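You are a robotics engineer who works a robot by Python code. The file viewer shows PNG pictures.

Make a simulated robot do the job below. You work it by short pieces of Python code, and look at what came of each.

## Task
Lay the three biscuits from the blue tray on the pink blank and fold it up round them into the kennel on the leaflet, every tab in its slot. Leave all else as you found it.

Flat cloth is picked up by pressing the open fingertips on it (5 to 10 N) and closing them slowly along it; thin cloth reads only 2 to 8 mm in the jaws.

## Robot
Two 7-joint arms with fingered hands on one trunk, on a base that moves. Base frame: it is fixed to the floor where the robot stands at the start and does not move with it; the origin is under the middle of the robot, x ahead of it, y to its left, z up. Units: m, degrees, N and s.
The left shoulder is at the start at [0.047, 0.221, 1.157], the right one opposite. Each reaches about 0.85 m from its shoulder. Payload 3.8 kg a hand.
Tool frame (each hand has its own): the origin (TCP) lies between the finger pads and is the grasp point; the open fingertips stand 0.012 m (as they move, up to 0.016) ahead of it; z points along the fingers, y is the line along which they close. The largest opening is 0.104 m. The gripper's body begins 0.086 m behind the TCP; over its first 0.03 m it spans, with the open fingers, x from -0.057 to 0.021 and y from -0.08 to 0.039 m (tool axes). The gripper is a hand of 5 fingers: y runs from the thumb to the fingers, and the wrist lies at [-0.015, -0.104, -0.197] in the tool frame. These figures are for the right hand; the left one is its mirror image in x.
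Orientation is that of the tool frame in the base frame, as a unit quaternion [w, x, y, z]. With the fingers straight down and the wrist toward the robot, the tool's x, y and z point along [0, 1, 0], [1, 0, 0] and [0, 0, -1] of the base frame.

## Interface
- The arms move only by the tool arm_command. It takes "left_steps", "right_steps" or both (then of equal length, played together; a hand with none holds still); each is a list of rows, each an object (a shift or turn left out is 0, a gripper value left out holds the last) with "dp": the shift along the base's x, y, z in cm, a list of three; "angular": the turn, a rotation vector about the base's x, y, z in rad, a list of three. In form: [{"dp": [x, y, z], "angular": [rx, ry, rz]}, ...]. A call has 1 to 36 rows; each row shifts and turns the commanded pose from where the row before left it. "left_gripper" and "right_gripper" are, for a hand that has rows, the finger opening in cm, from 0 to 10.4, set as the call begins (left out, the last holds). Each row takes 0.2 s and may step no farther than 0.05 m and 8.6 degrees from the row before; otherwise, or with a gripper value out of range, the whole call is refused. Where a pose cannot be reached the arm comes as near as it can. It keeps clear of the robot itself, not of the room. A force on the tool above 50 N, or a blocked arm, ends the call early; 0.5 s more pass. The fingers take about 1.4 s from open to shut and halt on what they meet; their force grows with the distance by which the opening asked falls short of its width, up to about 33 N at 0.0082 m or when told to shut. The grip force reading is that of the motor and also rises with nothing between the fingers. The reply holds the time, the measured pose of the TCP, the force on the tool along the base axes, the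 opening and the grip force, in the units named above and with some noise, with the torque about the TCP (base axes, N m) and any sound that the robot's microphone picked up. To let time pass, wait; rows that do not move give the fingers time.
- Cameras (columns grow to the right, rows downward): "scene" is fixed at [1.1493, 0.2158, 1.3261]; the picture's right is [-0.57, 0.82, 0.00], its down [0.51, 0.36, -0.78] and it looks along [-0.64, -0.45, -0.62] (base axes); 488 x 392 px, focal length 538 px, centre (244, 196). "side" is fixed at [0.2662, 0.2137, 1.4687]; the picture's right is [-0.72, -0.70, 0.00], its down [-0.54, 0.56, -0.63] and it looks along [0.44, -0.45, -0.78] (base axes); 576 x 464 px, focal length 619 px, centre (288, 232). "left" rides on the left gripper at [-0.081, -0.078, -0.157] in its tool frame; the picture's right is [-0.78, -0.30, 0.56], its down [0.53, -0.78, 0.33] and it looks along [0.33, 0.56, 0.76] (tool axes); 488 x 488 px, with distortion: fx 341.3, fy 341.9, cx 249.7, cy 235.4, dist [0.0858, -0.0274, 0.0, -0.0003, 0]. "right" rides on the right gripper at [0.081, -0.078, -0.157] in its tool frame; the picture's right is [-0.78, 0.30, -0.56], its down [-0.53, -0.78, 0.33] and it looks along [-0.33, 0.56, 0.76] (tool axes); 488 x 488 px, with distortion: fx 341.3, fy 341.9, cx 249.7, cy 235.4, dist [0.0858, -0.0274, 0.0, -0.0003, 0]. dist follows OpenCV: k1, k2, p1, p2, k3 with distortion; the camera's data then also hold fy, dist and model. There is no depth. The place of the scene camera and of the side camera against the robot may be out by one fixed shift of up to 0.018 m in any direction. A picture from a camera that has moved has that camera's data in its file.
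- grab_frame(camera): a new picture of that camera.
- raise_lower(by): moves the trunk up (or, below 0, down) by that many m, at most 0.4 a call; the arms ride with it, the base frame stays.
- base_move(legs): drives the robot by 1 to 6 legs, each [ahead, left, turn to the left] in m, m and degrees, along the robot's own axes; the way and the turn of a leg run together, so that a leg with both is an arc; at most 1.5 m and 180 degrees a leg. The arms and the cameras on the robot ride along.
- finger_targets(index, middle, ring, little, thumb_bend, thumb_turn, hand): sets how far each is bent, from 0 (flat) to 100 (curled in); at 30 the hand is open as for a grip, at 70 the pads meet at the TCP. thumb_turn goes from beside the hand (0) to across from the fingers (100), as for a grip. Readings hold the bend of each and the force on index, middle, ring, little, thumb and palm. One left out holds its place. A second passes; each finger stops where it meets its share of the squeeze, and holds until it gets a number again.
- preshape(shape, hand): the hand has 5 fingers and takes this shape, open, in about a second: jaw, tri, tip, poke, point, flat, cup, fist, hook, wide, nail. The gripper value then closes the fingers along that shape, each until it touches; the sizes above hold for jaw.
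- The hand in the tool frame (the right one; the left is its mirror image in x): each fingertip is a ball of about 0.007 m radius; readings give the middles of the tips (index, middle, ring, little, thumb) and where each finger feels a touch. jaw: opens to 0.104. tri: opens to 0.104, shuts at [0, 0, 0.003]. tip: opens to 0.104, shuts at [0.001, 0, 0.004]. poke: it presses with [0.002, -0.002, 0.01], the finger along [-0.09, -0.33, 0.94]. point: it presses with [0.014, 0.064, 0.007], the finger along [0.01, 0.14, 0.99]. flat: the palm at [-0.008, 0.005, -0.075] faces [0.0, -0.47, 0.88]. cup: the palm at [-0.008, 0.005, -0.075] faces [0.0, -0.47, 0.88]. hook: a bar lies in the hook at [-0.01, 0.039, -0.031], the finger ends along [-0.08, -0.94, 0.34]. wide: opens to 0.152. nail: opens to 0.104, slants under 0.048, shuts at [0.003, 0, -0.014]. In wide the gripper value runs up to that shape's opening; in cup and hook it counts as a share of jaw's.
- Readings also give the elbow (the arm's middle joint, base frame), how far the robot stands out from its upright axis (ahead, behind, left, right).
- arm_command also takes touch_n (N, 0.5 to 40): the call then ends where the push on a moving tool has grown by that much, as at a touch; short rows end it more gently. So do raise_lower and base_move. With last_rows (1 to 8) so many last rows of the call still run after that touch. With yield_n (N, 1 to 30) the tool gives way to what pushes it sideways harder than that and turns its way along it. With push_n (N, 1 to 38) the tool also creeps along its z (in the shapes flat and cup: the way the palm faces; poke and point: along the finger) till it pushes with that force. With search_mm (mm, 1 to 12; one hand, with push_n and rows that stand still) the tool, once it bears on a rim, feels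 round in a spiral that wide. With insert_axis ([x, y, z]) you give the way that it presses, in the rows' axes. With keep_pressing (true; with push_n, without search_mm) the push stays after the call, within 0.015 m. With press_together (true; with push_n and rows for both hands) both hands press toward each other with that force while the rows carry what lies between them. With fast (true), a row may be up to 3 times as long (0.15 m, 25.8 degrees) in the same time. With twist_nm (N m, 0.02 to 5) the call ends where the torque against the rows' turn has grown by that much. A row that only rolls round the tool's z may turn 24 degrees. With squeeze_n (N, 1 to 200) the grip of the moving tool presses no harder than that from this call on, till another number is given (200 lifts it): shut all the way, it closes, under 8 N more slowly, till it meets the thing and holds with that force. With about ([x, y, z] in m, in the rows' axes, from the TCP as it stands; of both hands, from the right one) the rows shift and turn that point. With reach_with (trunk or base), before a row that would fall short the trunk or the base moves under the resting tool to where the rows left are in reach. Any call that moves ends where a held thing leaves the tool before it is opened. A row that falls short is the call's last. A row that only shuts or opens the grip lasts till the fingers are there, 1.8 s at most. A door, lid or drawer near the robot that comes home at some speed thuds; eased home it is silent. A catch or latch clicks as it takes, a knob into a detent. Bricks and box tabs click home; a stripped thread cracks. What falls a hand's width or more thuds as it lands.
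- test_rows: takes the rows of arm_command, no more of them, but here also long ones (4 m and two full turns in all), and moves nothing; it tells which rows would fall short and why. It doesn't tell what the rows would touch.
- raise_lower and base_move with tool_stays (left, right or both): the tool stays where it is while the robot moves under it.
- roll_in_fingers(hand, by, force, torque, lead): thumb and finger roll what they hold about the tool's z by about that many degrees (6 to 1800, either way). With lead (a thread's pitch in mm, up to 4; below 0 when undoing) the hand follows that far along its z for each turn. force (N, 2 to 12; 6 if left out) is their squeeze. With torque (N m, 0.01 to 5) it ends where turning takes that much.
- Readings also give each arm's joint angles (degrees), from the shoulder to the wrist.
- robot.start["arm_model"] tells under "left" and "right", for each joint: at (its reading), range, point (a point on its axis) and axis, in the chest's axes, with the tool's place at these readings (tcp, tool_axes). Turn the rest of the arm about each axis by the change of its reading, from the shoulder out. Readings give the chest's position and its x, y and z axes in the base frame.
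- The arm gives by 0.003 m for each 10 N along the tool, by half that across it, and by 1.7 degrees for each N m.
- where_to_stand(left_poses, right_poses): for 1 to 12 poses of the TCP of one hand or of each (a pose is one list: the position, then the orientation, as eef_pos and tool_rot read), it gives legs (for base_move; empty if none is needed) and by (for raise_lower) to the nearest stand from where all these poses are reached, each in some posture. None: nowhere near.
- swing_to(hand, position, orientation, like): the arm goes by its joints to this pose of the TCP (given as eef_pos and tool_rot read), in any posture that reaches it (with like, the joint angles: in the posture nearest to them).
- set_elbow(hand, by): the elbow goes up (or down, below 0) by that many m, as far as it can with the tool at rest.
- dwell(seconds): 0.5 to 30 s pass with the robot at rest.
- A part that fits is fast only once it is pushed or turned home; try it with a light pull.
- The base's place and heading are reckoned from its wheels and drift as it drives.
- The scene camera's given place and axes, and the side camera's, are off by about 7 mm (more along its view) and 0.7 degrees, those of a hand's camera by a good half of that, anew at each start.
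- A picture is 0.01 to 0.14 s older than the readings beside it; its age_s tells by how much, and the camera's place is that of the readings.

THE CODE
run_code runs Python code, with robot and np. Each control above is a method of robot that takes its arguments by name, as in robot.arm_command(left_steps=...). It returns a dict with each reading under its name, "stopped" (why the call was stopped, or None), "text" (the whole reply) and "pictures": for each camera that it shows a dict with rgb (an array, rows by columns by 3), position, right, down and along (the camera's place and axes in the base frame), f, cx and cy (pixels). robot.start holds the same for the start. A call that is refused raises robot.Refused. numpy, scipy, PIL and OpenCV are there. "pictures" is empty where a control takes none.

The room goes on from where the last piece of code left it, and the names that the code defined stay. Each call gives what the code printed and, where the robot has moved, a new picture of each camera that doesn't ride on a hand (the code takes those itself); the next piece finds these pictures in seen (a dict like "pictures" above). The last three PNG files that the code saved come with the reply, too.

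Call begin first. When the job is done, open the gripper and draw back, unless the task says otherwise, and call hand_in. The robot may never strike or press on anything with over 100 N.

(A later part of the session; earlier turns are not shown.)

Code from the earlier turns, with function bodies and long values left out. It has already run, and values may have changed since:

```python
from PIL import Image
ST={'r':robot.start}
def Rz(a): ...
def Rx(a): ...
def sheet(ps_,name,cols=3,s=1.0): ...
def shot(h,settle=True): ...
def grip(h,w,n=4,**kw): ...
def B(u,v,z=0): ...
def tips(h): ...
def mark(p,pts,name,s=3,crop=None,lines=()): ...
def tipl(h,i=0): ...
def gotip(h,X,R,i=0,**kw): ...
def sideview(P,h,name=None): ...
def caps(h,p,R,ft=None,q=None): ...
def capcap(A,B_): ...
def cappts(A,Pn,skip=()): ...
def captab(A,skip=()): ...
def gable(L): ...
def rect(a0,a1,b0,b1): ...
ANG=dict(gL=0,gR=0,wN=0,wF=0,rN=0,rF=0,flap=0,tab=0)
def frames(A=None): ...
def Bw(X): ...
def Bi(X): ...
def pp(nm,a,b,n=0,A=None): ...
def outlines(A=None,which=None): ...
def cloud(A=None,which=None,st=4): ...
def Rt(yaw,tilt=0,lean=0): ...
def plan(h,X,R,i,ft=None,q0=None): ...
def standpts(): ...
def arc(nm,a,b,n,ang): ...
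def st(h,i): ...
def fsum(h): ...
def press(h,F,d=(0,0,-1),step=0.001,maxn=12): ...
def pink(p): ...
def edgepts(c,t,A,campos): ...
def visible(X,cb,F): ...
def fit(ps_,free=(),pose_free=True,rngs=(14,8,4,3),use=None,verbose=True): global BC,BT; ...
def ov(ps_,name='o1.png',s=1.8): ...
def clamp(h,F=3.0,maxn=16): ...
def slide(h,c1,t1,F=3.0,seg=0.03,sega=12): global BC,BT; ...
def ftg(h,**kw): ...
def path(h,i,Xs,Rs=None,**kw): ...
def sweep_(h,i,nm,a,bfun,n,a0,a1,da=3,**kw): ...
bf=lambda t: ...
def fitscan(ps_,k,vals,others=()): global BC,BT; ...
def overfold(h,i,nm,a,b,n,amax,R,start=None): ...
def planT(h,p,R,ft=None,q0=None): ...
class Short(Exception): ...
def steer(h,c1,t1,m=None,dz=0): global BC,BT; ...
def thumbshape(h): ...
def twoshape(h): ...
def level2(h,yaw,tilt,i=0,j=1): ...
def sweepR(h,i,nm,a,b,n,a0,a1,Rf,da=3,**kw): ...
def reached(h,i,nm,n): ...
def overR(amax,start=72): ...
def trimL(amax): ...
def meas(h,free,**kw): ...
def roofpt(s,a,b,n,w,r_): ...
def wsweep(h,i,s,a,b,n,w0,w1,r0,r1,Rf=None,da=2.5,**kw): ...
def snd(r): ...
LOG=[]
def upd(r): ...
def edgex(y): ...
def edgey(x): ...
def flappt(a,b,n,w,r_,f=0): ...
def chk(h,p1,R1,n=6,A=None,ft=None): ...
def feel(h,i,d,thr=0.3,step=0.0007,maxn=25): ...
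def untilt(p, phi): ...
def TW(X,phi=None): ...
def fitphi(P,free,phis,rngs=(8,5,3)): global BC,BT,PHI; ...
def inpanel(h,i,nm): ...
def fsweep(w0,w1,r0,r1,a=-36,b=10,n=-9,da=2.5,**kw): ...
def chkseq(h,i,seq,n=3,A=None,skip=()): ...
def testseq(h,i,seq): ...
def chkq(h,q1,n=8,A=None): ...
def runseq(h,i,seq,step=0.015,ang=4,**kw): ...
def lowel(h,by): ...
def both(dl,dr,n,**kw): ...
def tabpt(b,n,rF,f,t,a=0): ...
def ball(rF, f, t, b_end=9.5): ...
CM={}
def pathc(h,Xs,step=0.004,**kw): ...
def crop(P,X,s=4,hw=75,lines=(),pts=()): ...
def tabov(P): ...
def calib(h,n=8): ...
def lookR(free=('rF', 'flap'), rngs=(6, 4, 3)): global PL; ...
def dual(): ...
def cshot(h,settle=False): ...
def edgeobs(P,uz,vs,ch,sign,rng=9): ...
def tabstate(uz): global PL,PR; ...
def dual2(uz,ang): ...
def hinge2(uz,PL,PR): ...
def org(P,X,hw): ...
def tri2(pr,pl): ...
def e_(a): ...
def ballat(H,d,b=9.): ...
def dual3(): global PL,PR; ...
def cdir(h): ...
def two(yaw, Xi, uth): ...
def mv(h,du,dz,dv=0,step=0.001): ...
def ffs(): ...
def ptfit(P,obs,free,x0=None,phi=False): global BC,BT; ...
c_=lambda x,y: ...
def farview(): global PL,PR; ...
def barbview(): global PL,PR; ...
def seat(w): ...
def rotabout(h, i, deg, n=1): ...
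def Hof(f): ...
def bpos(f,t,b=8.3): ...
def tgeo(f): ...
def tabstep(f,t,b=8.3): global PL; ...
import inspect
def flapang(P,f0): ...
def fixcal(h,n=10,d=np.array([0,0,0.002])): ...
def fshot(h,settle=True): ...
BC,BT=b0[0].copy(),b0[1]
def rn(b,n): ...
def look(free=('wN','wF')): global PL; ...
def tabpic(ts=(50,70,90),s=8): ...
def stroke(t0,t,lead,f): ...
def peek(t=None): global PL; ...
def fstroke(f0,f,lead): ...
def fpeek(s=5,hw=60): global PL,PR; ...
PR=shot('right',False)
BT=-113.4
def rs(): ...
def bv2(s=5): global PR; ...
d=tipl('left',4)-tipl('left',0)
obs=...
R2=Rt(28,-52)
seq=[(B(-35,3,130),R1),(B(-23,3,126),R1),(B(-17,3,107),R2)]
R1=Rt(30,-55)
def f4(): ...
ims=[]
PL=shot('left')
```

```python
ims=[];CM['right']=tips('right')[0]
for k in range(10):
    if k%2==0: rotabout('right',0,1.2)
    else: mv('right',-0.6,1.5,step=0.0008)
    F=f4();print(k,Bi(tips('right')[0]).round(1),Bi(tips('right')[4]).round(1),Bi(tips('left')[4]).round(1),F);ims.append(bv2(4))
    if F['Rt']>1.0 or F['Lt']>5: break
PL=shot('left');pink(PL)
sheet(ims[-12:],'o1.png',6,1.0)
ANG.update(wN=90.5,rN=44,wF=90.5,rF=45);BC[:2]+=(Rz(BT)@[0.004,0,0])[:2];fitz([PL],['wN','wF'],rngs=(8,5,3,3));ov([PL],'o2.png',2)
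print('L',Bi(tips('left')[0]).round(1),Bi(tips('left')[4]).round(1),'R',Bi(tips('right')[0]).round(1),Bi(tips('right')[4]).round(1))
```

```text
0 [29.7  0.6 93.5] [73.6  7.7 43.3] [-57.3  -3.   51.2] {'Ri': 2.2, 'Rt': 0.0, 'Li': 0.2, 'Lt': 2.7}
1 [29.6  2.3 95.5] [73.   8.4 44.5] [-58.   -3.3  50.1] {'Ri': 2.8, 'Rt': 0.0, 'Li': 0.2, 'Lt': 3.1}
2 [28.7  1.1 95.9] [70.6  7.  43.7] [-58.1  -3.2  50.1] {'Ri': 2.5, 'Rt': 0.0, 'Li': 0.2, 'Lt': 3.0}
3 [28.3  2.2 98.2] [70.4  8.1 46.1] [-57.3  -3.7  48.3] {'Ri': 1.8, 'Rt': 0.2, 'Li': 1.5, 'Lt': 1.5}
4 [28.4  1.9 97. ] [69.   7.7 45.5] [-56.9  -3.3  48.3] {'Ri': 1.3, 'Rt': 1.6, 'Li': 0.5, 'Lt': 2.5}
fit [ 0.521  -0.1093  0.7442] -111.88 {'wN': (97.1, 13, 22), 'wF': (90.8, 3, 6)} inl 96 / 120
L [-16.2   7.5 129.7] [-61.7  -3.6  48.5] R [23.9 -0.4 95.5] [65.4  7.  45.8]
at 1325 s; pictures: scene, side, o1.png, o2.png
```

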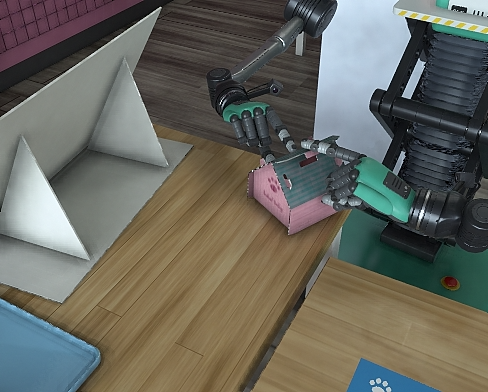

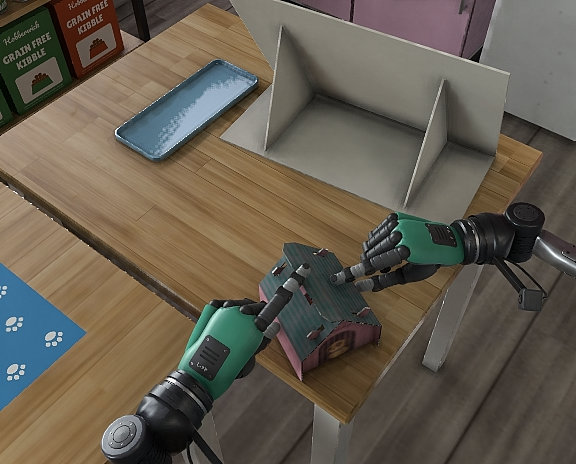

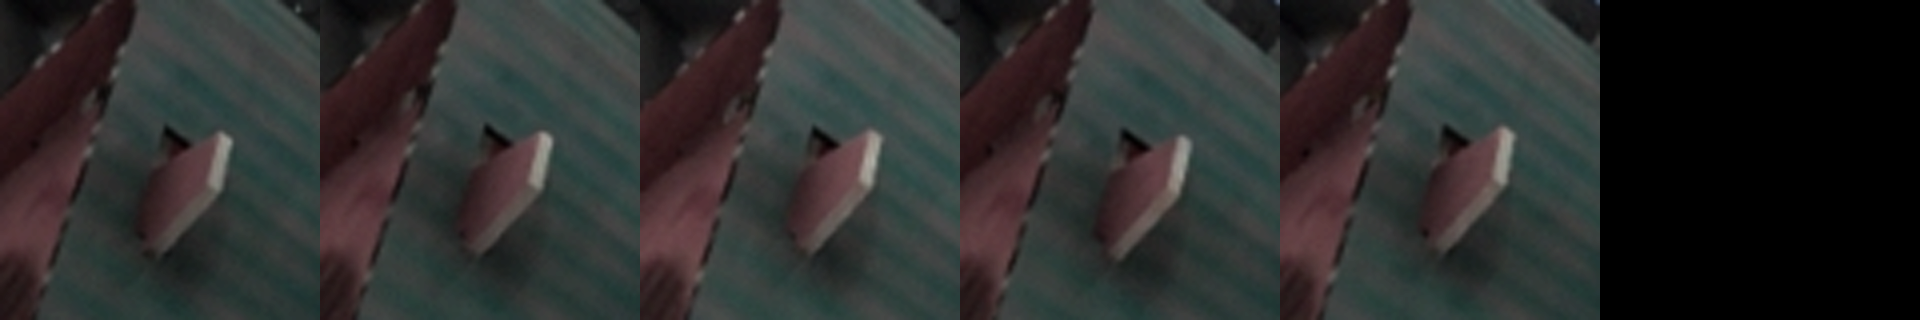

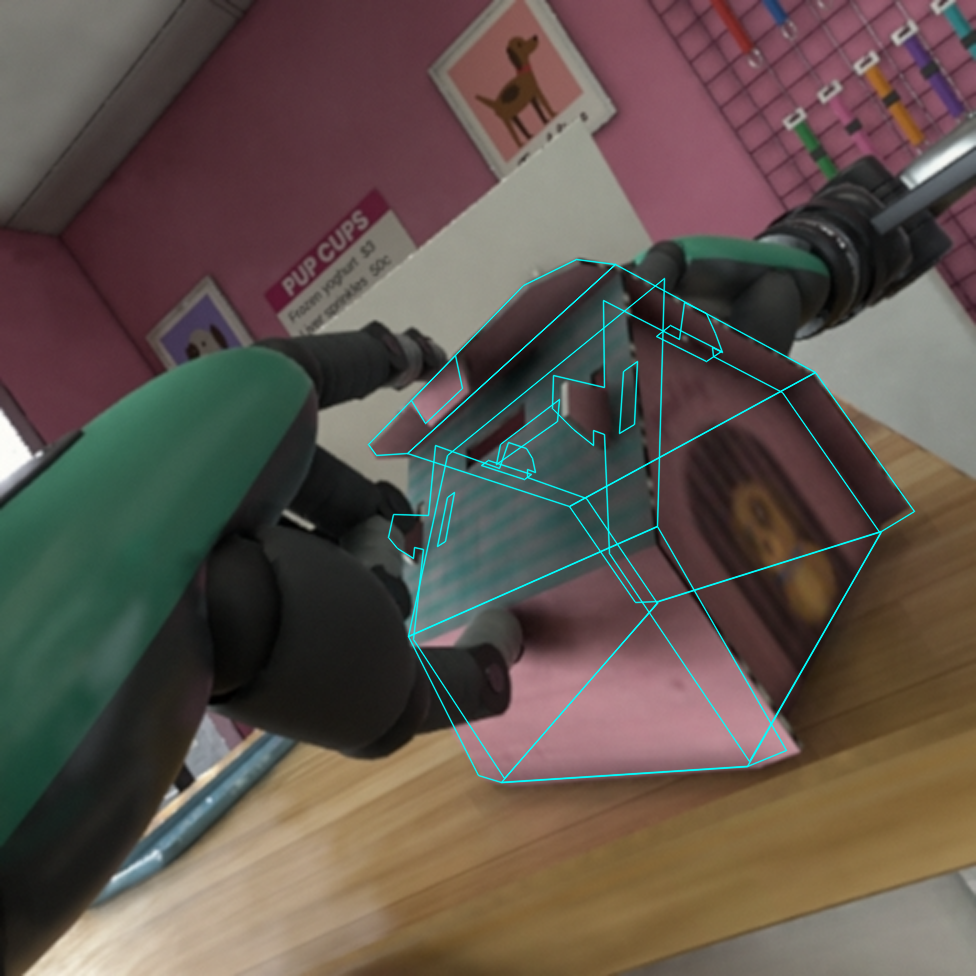

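```python
BC[2]=0.7412;ANG.update(wN=91,rN=43,wF=91,rF=44.5)
obs=[('wN',-62,3,(399.3,375.8)),('wN',-62,55.5,(328.3,272.3)),('wN',62,3,(239.8,388.3)),('wF',-62,55.5,(407.3,188.8)),('wF',-62,3,(456.8,255.8))]
ptfit(PL,obs,[])
fitz([PL],[],rngs=(3,3))
print('L',Bi(tips('left')[0]).round(1),Bi(tips('left')[4]).round(1),'R',Bi(tips('right')[0]).round(1),Bi(tips('right')[4]).round(1))
CM['left']=tips('left')[0]
X=Bi(tips('left')[0]);a=-(X[0]+22.5)/80*57.3;print('turn',a)
rotabout('left',4,float(np.clip(a,-7,0)),4)
PL=shot('left');pink(PL);fitz([PL],[],rngs=(4,3,3));ANG['flap']=flapang(PL,24)[0];ov([PL],'o2.png',2)
print(ANG['flap'],Hof(ANG['flap']),'L',Bi(tips('left')[0]).round(1),Bi(tips('left')[4]).round(1),f4())
```

```text
[ 0.5215 -0.1123] -111.0 {} res [-0.8 -0.1 -0.3 -1.8  1.9  1.3  0.9  1.1  0.1  2.1]
fit [ 0.5207 -0.1119  0.7424] -111.16 {} inl 88 / 109
L [-18.6   7.1 131.5] [-64.3  -3.5  50.3] R [21.4 -1.4 97.2] [62.9  5.6 47.5]
turn -2.80253777893069
fit [ 0.5217 -0.1117  0.7427] -110.99 {} inl 116 / 135
24.009659847663574 [-25.175  120.4918] L [-20.1   7.5 128.3] [-63.3  -3.   48.4] {'Ri': 1.9, 'Rt': 1.1, 'Li': 0.1, 'Lt': 3.2}
at 1327 s; pictures: scene, side, o2.png
```

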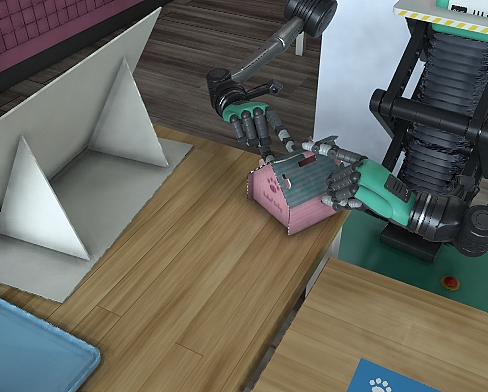

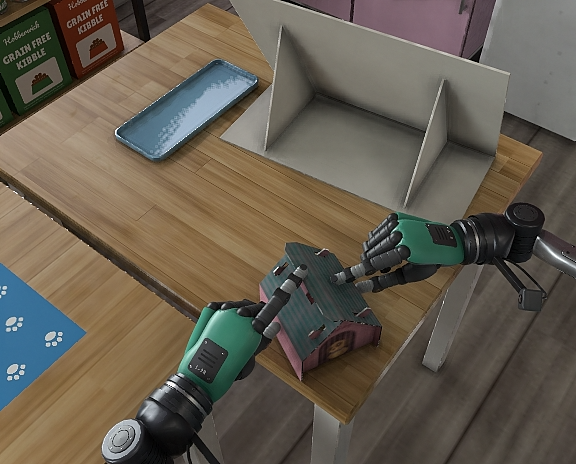

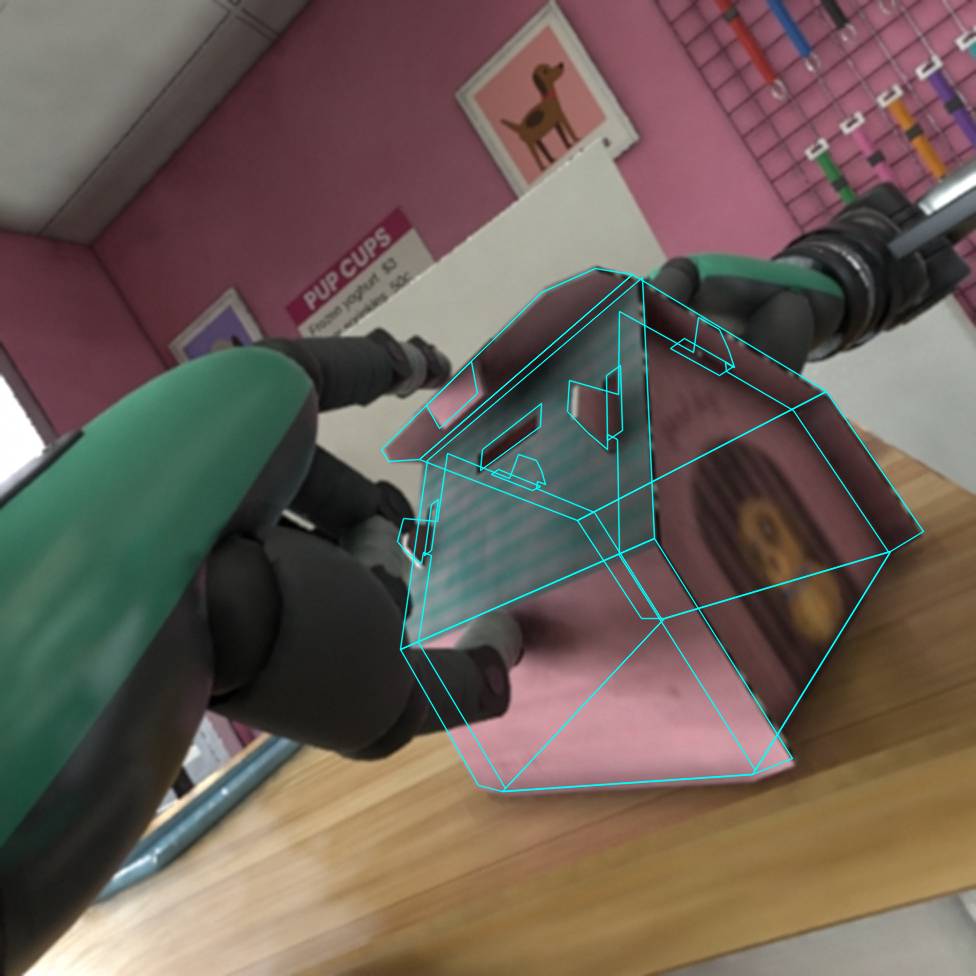

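```python
def gpeek(s=5,hw=60):
    global PL,PR
    PL=shot('left');pink(PL);fitz([PL],[],rngs=(5,3,3),verbose=False)
    X=Bi(tips('left')[0]);Y=X[[0,2]]-pp('flap',0,0,0)[[0,2]];rr=np.linalg.norm(Y);d=np.degrees(np.arctan2(Y[1],Y[0]))%360+np.degrees(np.arcsin(min(1,7.5/rr)))
    ANG['flap']=d-ANG['wF']-ANG['rF']
    print('BC',BC.round(4),round(BT,1),'flap',round(ANG['flap'],1),'tip',X.round(1),'th',Bi(tips('left')[4]).round(1),'b',round(np.sqrt(max(0,rr*rr-56)),1),'touch',cdir('left'),f4())
    bv=bv2(4)[70:290,90:270]
    im=crop(PL,B(-15,-15,105),s,hw).copy();im[-bv.shape[0]:,-bv.shape[1]:]=bv;return im
rotabout('left',4,-1.5,2);mv('left',-1.2,0)
ims=[gpeek()]
for k in range(5):
    mv('left',0,-3,step=0.001);ims.append(gpeek());F=f4()
    if max(F.values())>6 or (k>1 and F['Li']<0.2): break
sheet(ims,'o1.png',3,1.0)
```

```text
BC [ 0.5211 -0.1101  0.7423] -111.0 flap 17.3 tip [-21.9   9.3 130.2] th [-62.8  -1.5  49.1] b 23.9 touch None {'Ri': 1.7, 'Rt': 0.7, 'Li': 0.1, 'Lt': 1.8}
BC [ 0.5219 -0.1091  0.7441] -110.7 flap 23.1 tip [-23.3   8.9 128.2] th [-63.5  -2.3  47.4] b 23.6 touch (143, np.float64(8.5)) {'Ri': 0.5, 'Rt': 4.5, 'Li': 0.5, 'Lt': 5.7}
BC [ 0.5204 -0.1116  0.7419] -111.2 flap 32.3 tip [-26.2   8.4 125.1] th [-65.9  -2.9  46.7] b 24.2 touch (147, np.float64(7.4)) {'Ri': 0.7, 'Rt': 4.1, 'Li': 1.9, 'Lt': 3.3}
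BC [ 0.5208 -0.1113  0.7418] -111.2 flap 36.5 tip [-26.1   7.3 123.3] th [-65.5  -2.9  43.6] b 23.3 touch (143, np.float64(7.9)) {'Ri': 0.7, 'Rt': 4.3, 'Li': 2.3, 'Lt': 3.5}
BC [ 0.5224 -0.1101  0.7422] -111.3 flap 31.5 tip [-25.3   9.1 125.2] th [-64.5  -2.5  39. ] b 23.4 touch (145, np.float64(9.2)) {'Ri': 0.5, 'Rt': 4.0, 'Li': 1.7, 'Lt': 3.8}
BC [ 0.5212 -0.112   0.743 ] -111.5 flap 35.4 tip [-27.2   7.5 123.9] th [-66.5  -4.5  37.8] b 24.6 touch (140, np.float64(8.6)) {'Ri': 0.5, 'Rt': 4.0, 'Li': 1.8, 'Lt': 3.9}
at 1336 s; pictures: scene, side, o1.png
```

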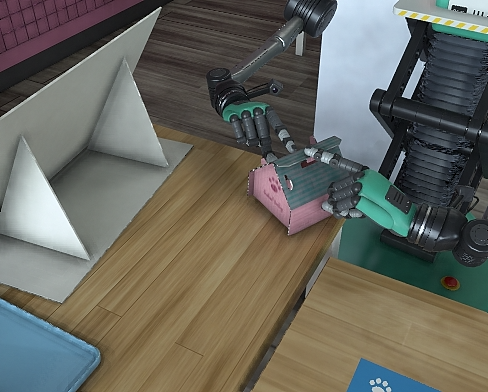

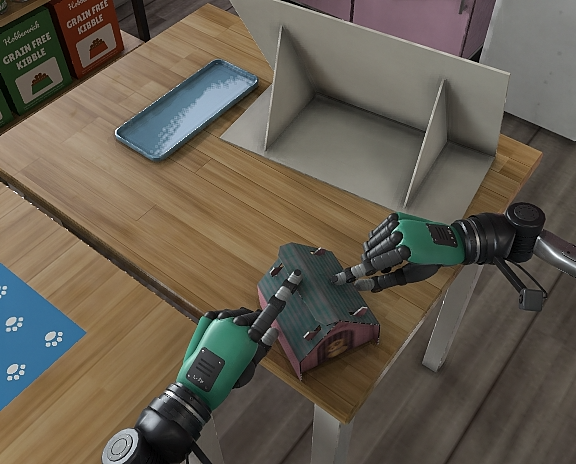

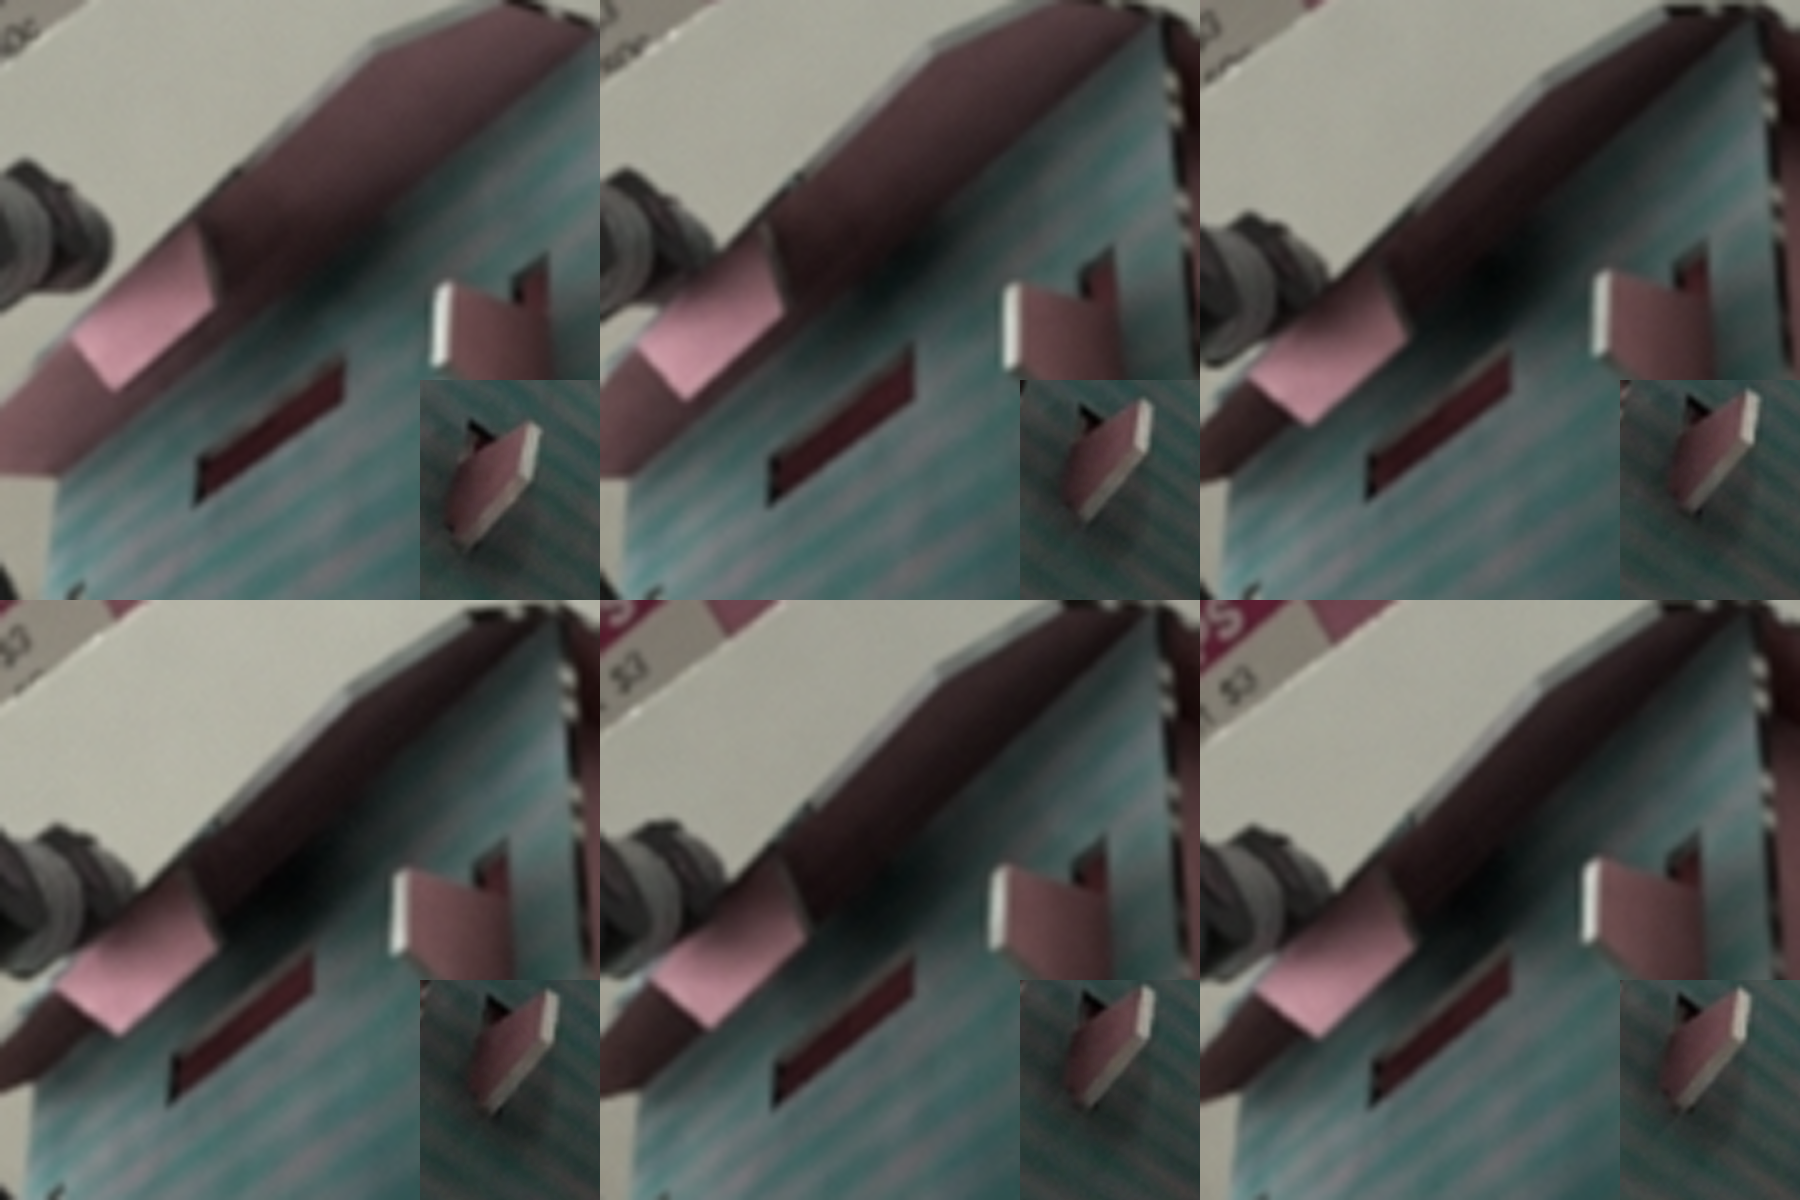

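```python
r=ST['r']
for k in r:
    if k.startswith('left_'): print(k,r[k])
import re
for t in LOG[-40:]:
    m=re.search(r'left_bend: (.*)',t).group(1);f=re.search(r'left_finger forces: (.*)',t).group(1);g=re.search(r'left_grasp_force: (.*)',t).group(1);ft=re.search(r'left_fingertips: (.*)',t).group(1)
    print(m,f,g,ft[:28],ft[-30:])
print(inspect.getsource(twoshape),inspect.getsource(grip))
Image.fromarray(mark(PL,[],None,2)).save('o2.png')
```

```text
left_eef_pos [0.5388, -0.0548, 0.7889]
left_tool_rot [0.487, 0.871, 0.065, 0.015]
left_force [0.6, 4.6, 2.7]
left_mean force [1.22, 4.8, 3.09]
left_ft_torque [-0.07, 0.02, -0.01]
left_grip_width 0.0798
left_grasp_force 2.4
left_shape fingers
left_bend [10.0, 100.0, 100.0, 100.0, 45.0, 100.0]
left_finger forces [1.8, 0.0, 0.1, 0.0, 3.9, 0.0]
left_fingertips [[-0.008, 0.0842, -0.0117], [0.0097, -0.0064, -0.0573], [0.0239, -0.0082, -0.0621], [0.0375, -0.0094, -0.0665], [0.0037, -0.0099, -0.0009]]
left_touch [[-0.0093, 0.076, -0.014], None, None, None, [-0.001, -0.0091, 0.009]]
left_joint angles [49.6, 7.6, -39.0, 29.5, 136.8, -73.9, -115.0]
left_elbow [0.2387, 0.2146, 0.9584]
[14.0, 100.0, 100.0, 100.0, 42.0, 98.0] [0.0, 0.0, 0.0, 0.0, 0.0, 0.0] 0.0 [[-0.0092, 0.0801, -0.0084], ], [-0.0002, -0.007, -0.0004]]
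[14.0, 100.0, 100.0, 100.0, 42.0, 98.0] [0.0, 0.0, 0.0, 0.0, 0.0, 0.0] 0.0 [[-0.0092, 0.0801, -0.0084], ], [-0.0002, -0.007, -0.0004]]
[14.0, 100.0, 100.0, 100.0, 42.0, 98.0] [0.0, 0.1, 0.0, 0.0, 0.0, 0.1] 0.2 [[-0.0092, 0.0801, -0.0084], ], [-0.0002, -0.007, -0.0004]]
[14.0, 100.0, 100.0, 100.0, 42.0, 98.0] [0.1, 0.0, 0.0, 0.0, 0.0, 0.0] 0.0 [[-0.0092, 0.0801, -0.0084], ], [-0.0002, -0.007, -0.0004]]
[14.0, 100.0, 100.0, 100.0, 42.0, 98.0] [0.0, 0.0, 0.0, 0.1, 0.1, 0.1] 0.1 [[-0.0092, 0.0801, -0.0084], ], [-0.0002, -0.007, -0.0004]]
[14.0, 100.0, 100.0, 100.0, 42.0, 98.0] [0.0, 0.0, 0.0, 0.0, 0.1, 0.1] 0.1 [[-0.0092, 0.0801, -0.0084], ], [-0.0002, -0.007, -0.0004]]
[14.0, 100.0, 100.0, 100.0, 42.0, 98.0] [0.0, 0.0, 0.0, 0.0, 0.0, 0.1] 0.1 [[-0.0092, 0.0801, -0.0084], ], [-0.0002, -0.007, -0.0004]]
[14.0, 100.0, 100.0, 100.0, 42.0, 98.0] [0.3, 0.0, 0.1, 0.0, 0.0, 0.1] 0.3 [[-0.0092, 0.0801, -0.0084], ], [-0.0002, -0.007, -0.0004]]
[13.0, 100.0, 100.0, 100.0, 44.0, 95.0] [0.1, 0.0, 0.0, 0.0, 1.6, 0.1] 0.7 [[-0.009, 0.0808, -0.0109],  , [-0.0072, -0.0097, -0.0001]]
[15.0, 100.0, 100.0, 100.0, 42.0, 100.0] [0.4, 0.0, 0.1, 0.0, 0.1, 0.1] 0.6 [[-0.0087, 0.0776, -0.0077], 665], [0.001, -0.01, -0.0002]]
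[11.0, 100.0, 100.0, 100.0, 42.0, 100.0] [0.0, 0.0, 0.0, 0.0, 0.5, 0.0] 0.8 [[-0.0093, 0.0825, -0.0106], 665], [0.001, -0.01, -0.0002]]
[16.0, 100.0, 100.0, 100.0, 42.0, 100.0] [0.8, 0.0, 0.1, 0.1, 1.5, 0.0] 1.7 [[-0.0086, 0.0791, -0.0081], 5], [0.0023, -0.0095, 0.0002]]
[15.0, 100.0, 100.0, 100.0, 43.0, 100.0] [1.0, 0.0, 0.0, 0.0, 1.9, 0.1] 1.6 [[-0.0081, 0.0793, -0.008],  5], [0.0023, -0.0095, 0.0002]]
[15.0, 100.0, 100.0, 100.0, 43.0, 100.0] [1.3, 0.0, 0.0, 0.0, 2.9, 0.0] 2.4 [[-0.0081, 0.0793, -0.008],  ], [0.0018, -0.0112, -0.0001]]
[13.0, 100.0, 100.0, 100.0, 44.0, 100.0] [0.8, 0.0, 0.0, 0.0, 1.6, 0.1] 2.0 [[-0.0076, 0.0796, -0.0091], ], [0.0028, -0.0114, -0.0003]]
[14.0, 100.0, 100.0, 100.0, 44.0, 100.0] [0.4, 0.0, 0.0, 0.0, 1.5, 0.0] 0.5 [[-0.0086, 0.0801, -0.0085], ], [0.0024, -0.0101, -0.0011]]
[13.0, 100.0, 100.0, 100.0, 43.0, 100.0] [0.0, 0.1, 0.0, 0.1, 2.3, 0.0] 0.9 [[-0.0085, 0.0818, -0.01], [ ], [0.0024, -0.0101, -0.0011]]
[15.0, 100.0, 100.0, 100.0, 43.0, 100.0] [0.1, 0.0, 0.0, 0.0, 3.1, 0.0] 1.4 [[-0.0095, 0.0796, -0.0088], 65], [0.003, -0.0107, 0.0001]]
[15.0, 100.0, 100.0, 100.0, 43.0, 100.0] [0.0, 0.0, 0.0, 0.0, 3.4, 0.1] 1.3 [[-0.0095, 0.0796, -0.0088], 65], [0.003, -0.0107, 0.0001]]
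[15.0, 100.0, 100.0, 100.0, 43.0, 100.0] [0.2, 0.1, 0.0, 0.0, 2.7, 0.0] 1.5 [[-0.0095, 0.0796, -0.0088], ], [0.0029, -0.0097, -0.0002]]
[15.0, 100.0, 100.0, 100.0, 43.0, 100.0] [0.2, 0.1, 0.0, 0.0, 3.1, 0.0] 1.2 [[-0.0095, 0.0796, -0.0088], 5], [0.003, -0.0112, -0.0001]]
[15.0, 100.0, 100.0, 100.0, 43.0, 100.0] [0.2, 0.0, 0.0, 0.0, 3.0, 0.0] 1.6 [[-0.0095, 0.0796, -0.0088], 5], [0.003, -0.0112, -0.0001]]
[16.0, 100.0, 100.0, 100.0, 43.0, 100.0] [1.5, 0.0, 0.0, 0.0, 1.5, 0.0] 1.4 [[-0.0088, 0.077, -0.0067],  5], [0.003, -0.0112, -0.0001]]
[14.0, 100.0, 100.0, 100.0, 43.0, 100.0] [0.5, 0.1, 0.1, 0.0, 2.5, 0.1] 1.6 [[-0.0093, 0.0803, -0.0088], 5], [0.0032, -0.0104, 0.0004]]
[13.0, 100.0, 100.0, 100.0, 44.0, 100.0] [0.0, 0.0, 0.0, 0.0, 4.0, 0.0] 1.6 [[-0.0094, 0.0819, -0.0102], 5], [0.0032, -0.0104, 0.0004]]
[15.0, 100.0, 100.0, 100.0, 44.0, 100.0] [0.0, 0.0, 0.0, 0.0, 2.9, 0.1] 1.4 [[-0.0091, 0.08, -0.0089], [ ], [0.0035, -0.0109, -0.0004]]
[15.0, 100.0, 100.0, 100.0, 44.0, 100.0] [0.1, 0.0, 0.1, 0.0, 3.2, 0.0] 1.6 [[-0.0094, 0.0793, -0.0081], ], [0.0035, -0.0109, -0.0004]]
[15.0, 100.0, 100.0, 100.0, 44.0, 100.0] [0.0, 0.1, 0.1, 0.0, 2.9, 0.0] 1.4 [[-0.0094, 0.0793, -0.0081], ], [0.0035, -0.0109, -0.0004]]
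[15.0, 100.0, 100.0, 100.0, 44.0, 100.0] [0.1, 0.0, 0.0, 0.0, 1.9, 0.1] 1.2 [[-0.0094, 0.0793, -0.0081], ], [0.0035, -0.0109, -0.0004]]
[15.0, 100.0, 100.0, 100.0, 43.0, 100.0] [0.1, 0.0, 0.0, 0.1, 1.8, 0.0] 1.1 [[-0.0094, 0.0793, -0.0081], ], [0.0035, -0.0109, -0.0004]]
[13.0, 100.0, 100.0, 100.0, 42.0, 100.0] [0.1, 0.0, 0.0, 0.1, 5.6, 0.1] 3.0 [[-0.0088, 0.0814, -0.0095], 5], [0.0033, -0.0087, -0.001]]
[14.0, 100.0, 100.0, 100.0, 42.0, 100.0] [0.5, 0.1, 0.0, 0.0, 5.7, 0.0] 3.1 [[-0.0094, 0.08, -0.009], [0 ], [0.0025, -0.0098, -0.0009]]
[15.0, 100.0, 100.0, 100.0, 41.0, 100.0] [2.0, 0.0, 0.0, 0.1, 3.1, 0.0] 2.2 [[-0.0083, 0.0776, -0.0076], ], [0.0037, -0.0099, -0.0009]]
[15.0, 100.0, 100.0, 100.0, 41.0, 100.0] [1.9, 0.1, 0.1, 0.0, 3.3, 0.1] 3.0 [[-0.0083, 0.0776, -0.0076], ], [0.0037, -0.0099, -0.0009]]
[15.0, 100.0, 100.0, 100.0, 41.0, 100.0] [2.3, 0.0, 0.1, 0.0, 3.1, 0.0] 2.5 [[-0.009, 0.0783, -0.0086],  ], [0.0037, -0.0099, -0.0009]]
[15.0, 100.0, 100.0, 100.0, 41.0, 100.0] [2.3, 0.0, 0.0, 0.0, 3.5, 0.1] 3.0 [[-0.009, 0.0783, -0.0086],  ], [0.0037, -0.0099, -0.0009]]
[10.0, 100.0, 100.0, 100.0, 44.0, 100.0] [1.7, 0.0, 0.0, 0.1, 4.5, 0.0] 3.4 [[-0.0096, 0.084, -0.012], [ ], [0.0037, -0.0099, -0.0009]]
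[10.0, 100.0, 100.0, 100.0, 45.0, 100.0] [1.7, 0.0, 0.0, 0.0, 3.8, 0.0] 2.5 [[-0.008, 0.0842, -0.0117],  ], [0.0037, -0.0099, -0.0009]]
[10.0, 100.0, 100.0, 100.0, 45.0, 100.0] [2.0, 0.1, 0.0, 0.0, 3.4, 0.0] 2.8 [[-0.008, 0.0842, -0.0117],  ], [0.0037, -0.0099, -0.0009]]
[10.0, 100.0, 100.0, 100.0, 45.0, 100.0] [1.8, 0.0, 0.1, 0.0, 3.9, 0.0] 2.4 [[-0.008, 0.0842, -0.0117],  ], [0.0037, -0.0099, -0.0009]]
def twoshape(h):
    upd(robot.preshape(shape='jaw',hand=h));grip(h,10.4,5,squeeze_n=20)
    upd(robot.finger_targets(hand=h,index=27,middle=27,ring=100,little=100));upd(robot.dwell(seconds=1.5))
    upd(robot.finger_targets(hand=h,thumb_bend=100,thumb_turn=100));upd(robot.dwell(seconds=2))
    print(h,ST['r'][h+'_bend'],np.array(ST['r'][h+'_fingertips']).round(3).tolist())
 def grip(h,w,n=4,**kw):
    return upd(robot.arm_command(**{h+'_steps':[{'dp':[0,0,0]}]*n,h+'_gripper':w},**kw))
at 1336 s; pictures: o2.png
```

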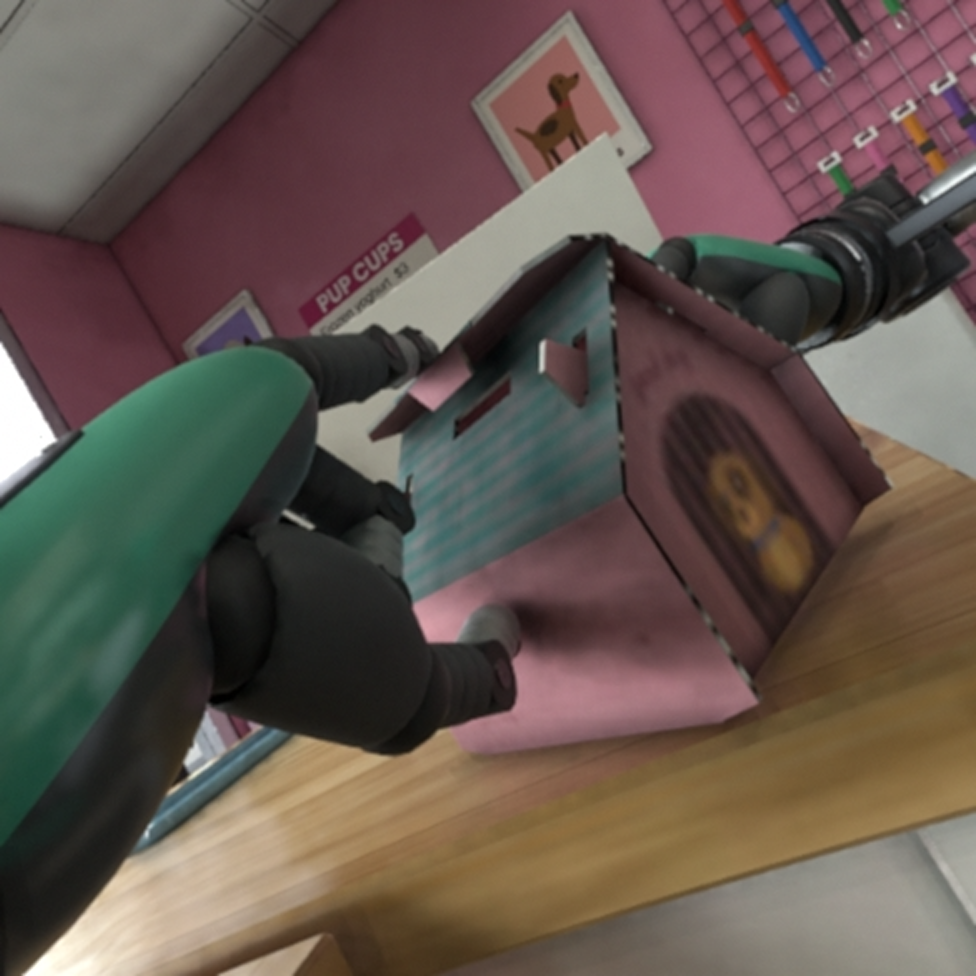

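```python
def gpeek(s=5,hw=60):
    global PL,PR
    PL=shot('left');pink(PL);fitz([PL],[],rngs=(5,3,3),verbose=False)
    X=Bi(tips('left')[0])
    if ANG['flap']<55: ANG['flap']=flapang(PL,ANG['flap']+3)[0]
    print('BC',BC.round(4),round(BT,1),'flap',round(ANG['flap'],1),'tip',X.round(1),'th',Bi(tips('left')[4]).round(1),'touch',cdir('left'),ST['r']['left_bend'][0],f4())
    bv=bv2(4)[70:290,90:270]
    im=crop(PL,B(-15,-15,105),s,hw).copy();im[-bv.shape[0]:,-bv.shape[1]:]=bv;return im
ANG['flap']=38
ims=[gpeek()]
rotabout('left',4,3,4);ims.append(gpeek())
for ib in (18,21,24):
    upd(robot.finger_targets(hand='left',index=ib));ims.append(gpeek());F=f4()
    if max(F.values())>7 or F['Li']<0.3: break
sheet(ims,'o1.png',3,1.0)
```

```text
BC [ 0.5213 -0.1103  0.7449] -111.3 flap 43.4 tip [-25.5   8.1 121.9] th [-64.9  -3.8  35.8] touch (133, np.float64(8.7)) 10.0 {'Ri': 0.5, 'Rt': 4.0, 'Li': 1.8, 'Lt': 3.6}
BC [ 0.5212 -0.109   0.7436] -111.3 flap 47.8 tip [-20.2  10.4 120.3] th [-61.4  -1.6  35. ] touch (147, np.float64(8.5)) 10.0 {'Ri': 0.4, 'Rt': 1.7, 'Li': 1.5, 'Lt': 1.3}
BC [ 0.5213 -0.1101  0.7419] -110.9 flap 64.0 tip [-20.5   9.  112.4] th [-62.1  -2.7  37.9] touch (196, np.float64(4.9)) 16.0 {'Ri': 0.4, 'Rt': 1.1, 'Li': 2.0, 'Lt': 2.6}
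BC [ 0.5239 -0.1109  0.7417] -108.0 flap 64.0 tip [-22.2   8.1 106.3] th [-62.   -3.4  37.5] touch (213, np.float64(6.2)) 20.0 {'Ri': 0.1, 'Rt': 1.2, 'Li': 2.1, 'Lt': 2.4}
  NEW KEY heard : click
  >> heard: click
BC [ 0.5251 -0.1125  0.7412] -107.8 flap 64.0 tip [-23.3   6.9 101.1] th [-62.8  -5.   38.1] touch (225, np.float64(4.6)) 25.0 {'Ri': 0.5, 'Rt': 2.8, 'Li': 2.9, 'Lt': 2.0}
at 1344 s; pictures: scene, side, o1.png
```

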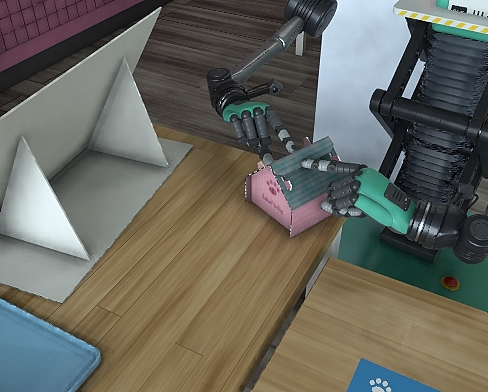

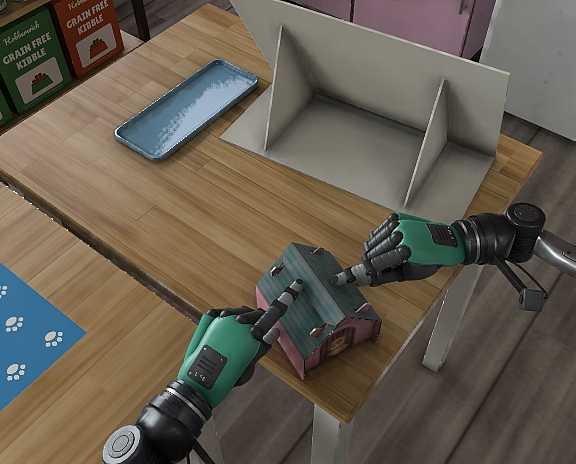

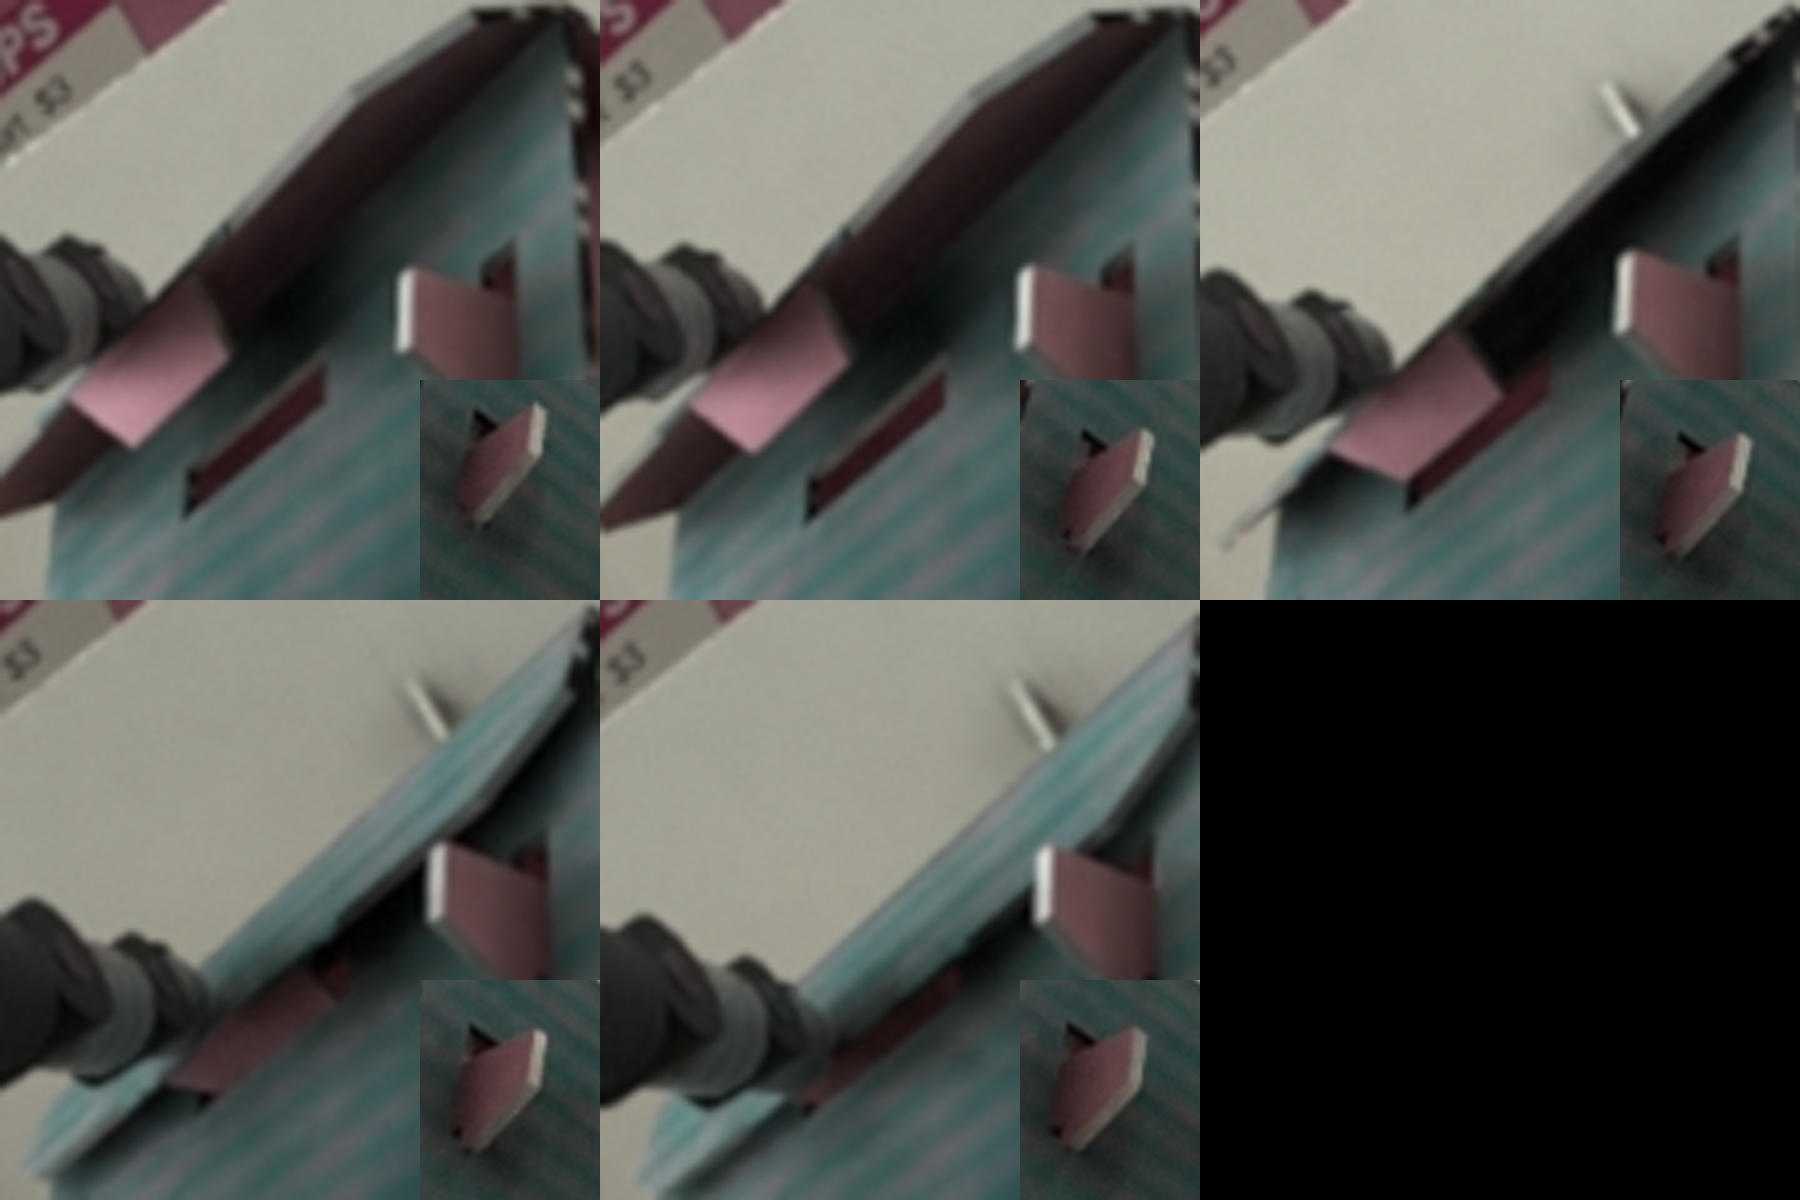

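```python
ANG['flap']=90
ims=[]
for k in range(3):
    rotabout('left',4,1.3,3);ims.append(gpeek());F=f4()
    if F['Li']>5.5 or max(F.values())>8: break
upd(robot.dwell(seconds=1.0))
rotabout('left',4,-4,6);ims.append(gpeek())
rotabout('left',4,-5,6);ims.append(gpeek())
rotabout('left',4,-5,6);ims.append(gpeek())
sheet(ims,'o1.png',3,1.0);Image.fromarray(mark(PL,[],None,2)).save('o2.png')
```

```text
BC [ 0.5232 -0.1114  0.7415] -108.9 flap 90 tip [-22.    7.5 106.2] th [-64.3  -0.8  39.9] touch (201, np.float64(6.8)) 22.0 {'Ri': 0.4, 'Rt': 0.3, 'Li': 1.0, 'Lt': 0.0}
  NEW KEY heard : click
  >> heard: click
  NEW KEY heard : click
  >> heard: click
BC [ 0.5239 -0.1107  0.7412] -109.2 flap 90 tip [-23.6   7.5 102. ] th [-65.   -1.   40.1] touch (221, np.float64(4.8)) 24.0 {'Ri': 0.0, 'Rt': 1.8, 'Li': 2.0, 'Lt': 0.1}
  NEW KEY heard : click
  >> heard: click
BC [ 0.5224 -0.1119  0.7423] -109.4 flap 90 tip [-24.1   9.6 102.2] th [-67.5  -0.1  38. ] touch (216, np.float64(6.1)) 23.0 {'Ri': 0.2, 'Rt': 0.5, 'Li': 1.0, 'Lt': 0.2}
BC [ 0.5239 -0.1102  0.7413] -109.8 flap 90 tip [-24.2   6.7 105. ] th [-64.2  -0.5  38.9] touch (210, np.float64(6.0)) 25.0 {'Ri': 0.0, 'Rt': 0.0, 'Li': 0.9, 'Lt': 0.0}
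BC [ 0.5235 -0.1095  0.7443] -109.5 flap 90 tip [-28.3   7.1 105.1] th [-62.9  -1.5  37.6] touch None 26.0 {'Ri': 0.4, 'Rt': 0.0, 'Li': 0.4, 'Lt': 0.0}
BC [ 0.5233 -0.1106  0.742 ] -109.7 flap 90 tip [-32.4   1.7 110.9] th [-63.7  -4.8  41.5] touch None 26.0 {'Ri': 0.3, 'Rt': 0.0, 'Li': 0.0, 'Lt': 0.1}
at 1357 s; pictures: scene, side, o1.png, o2.png
```

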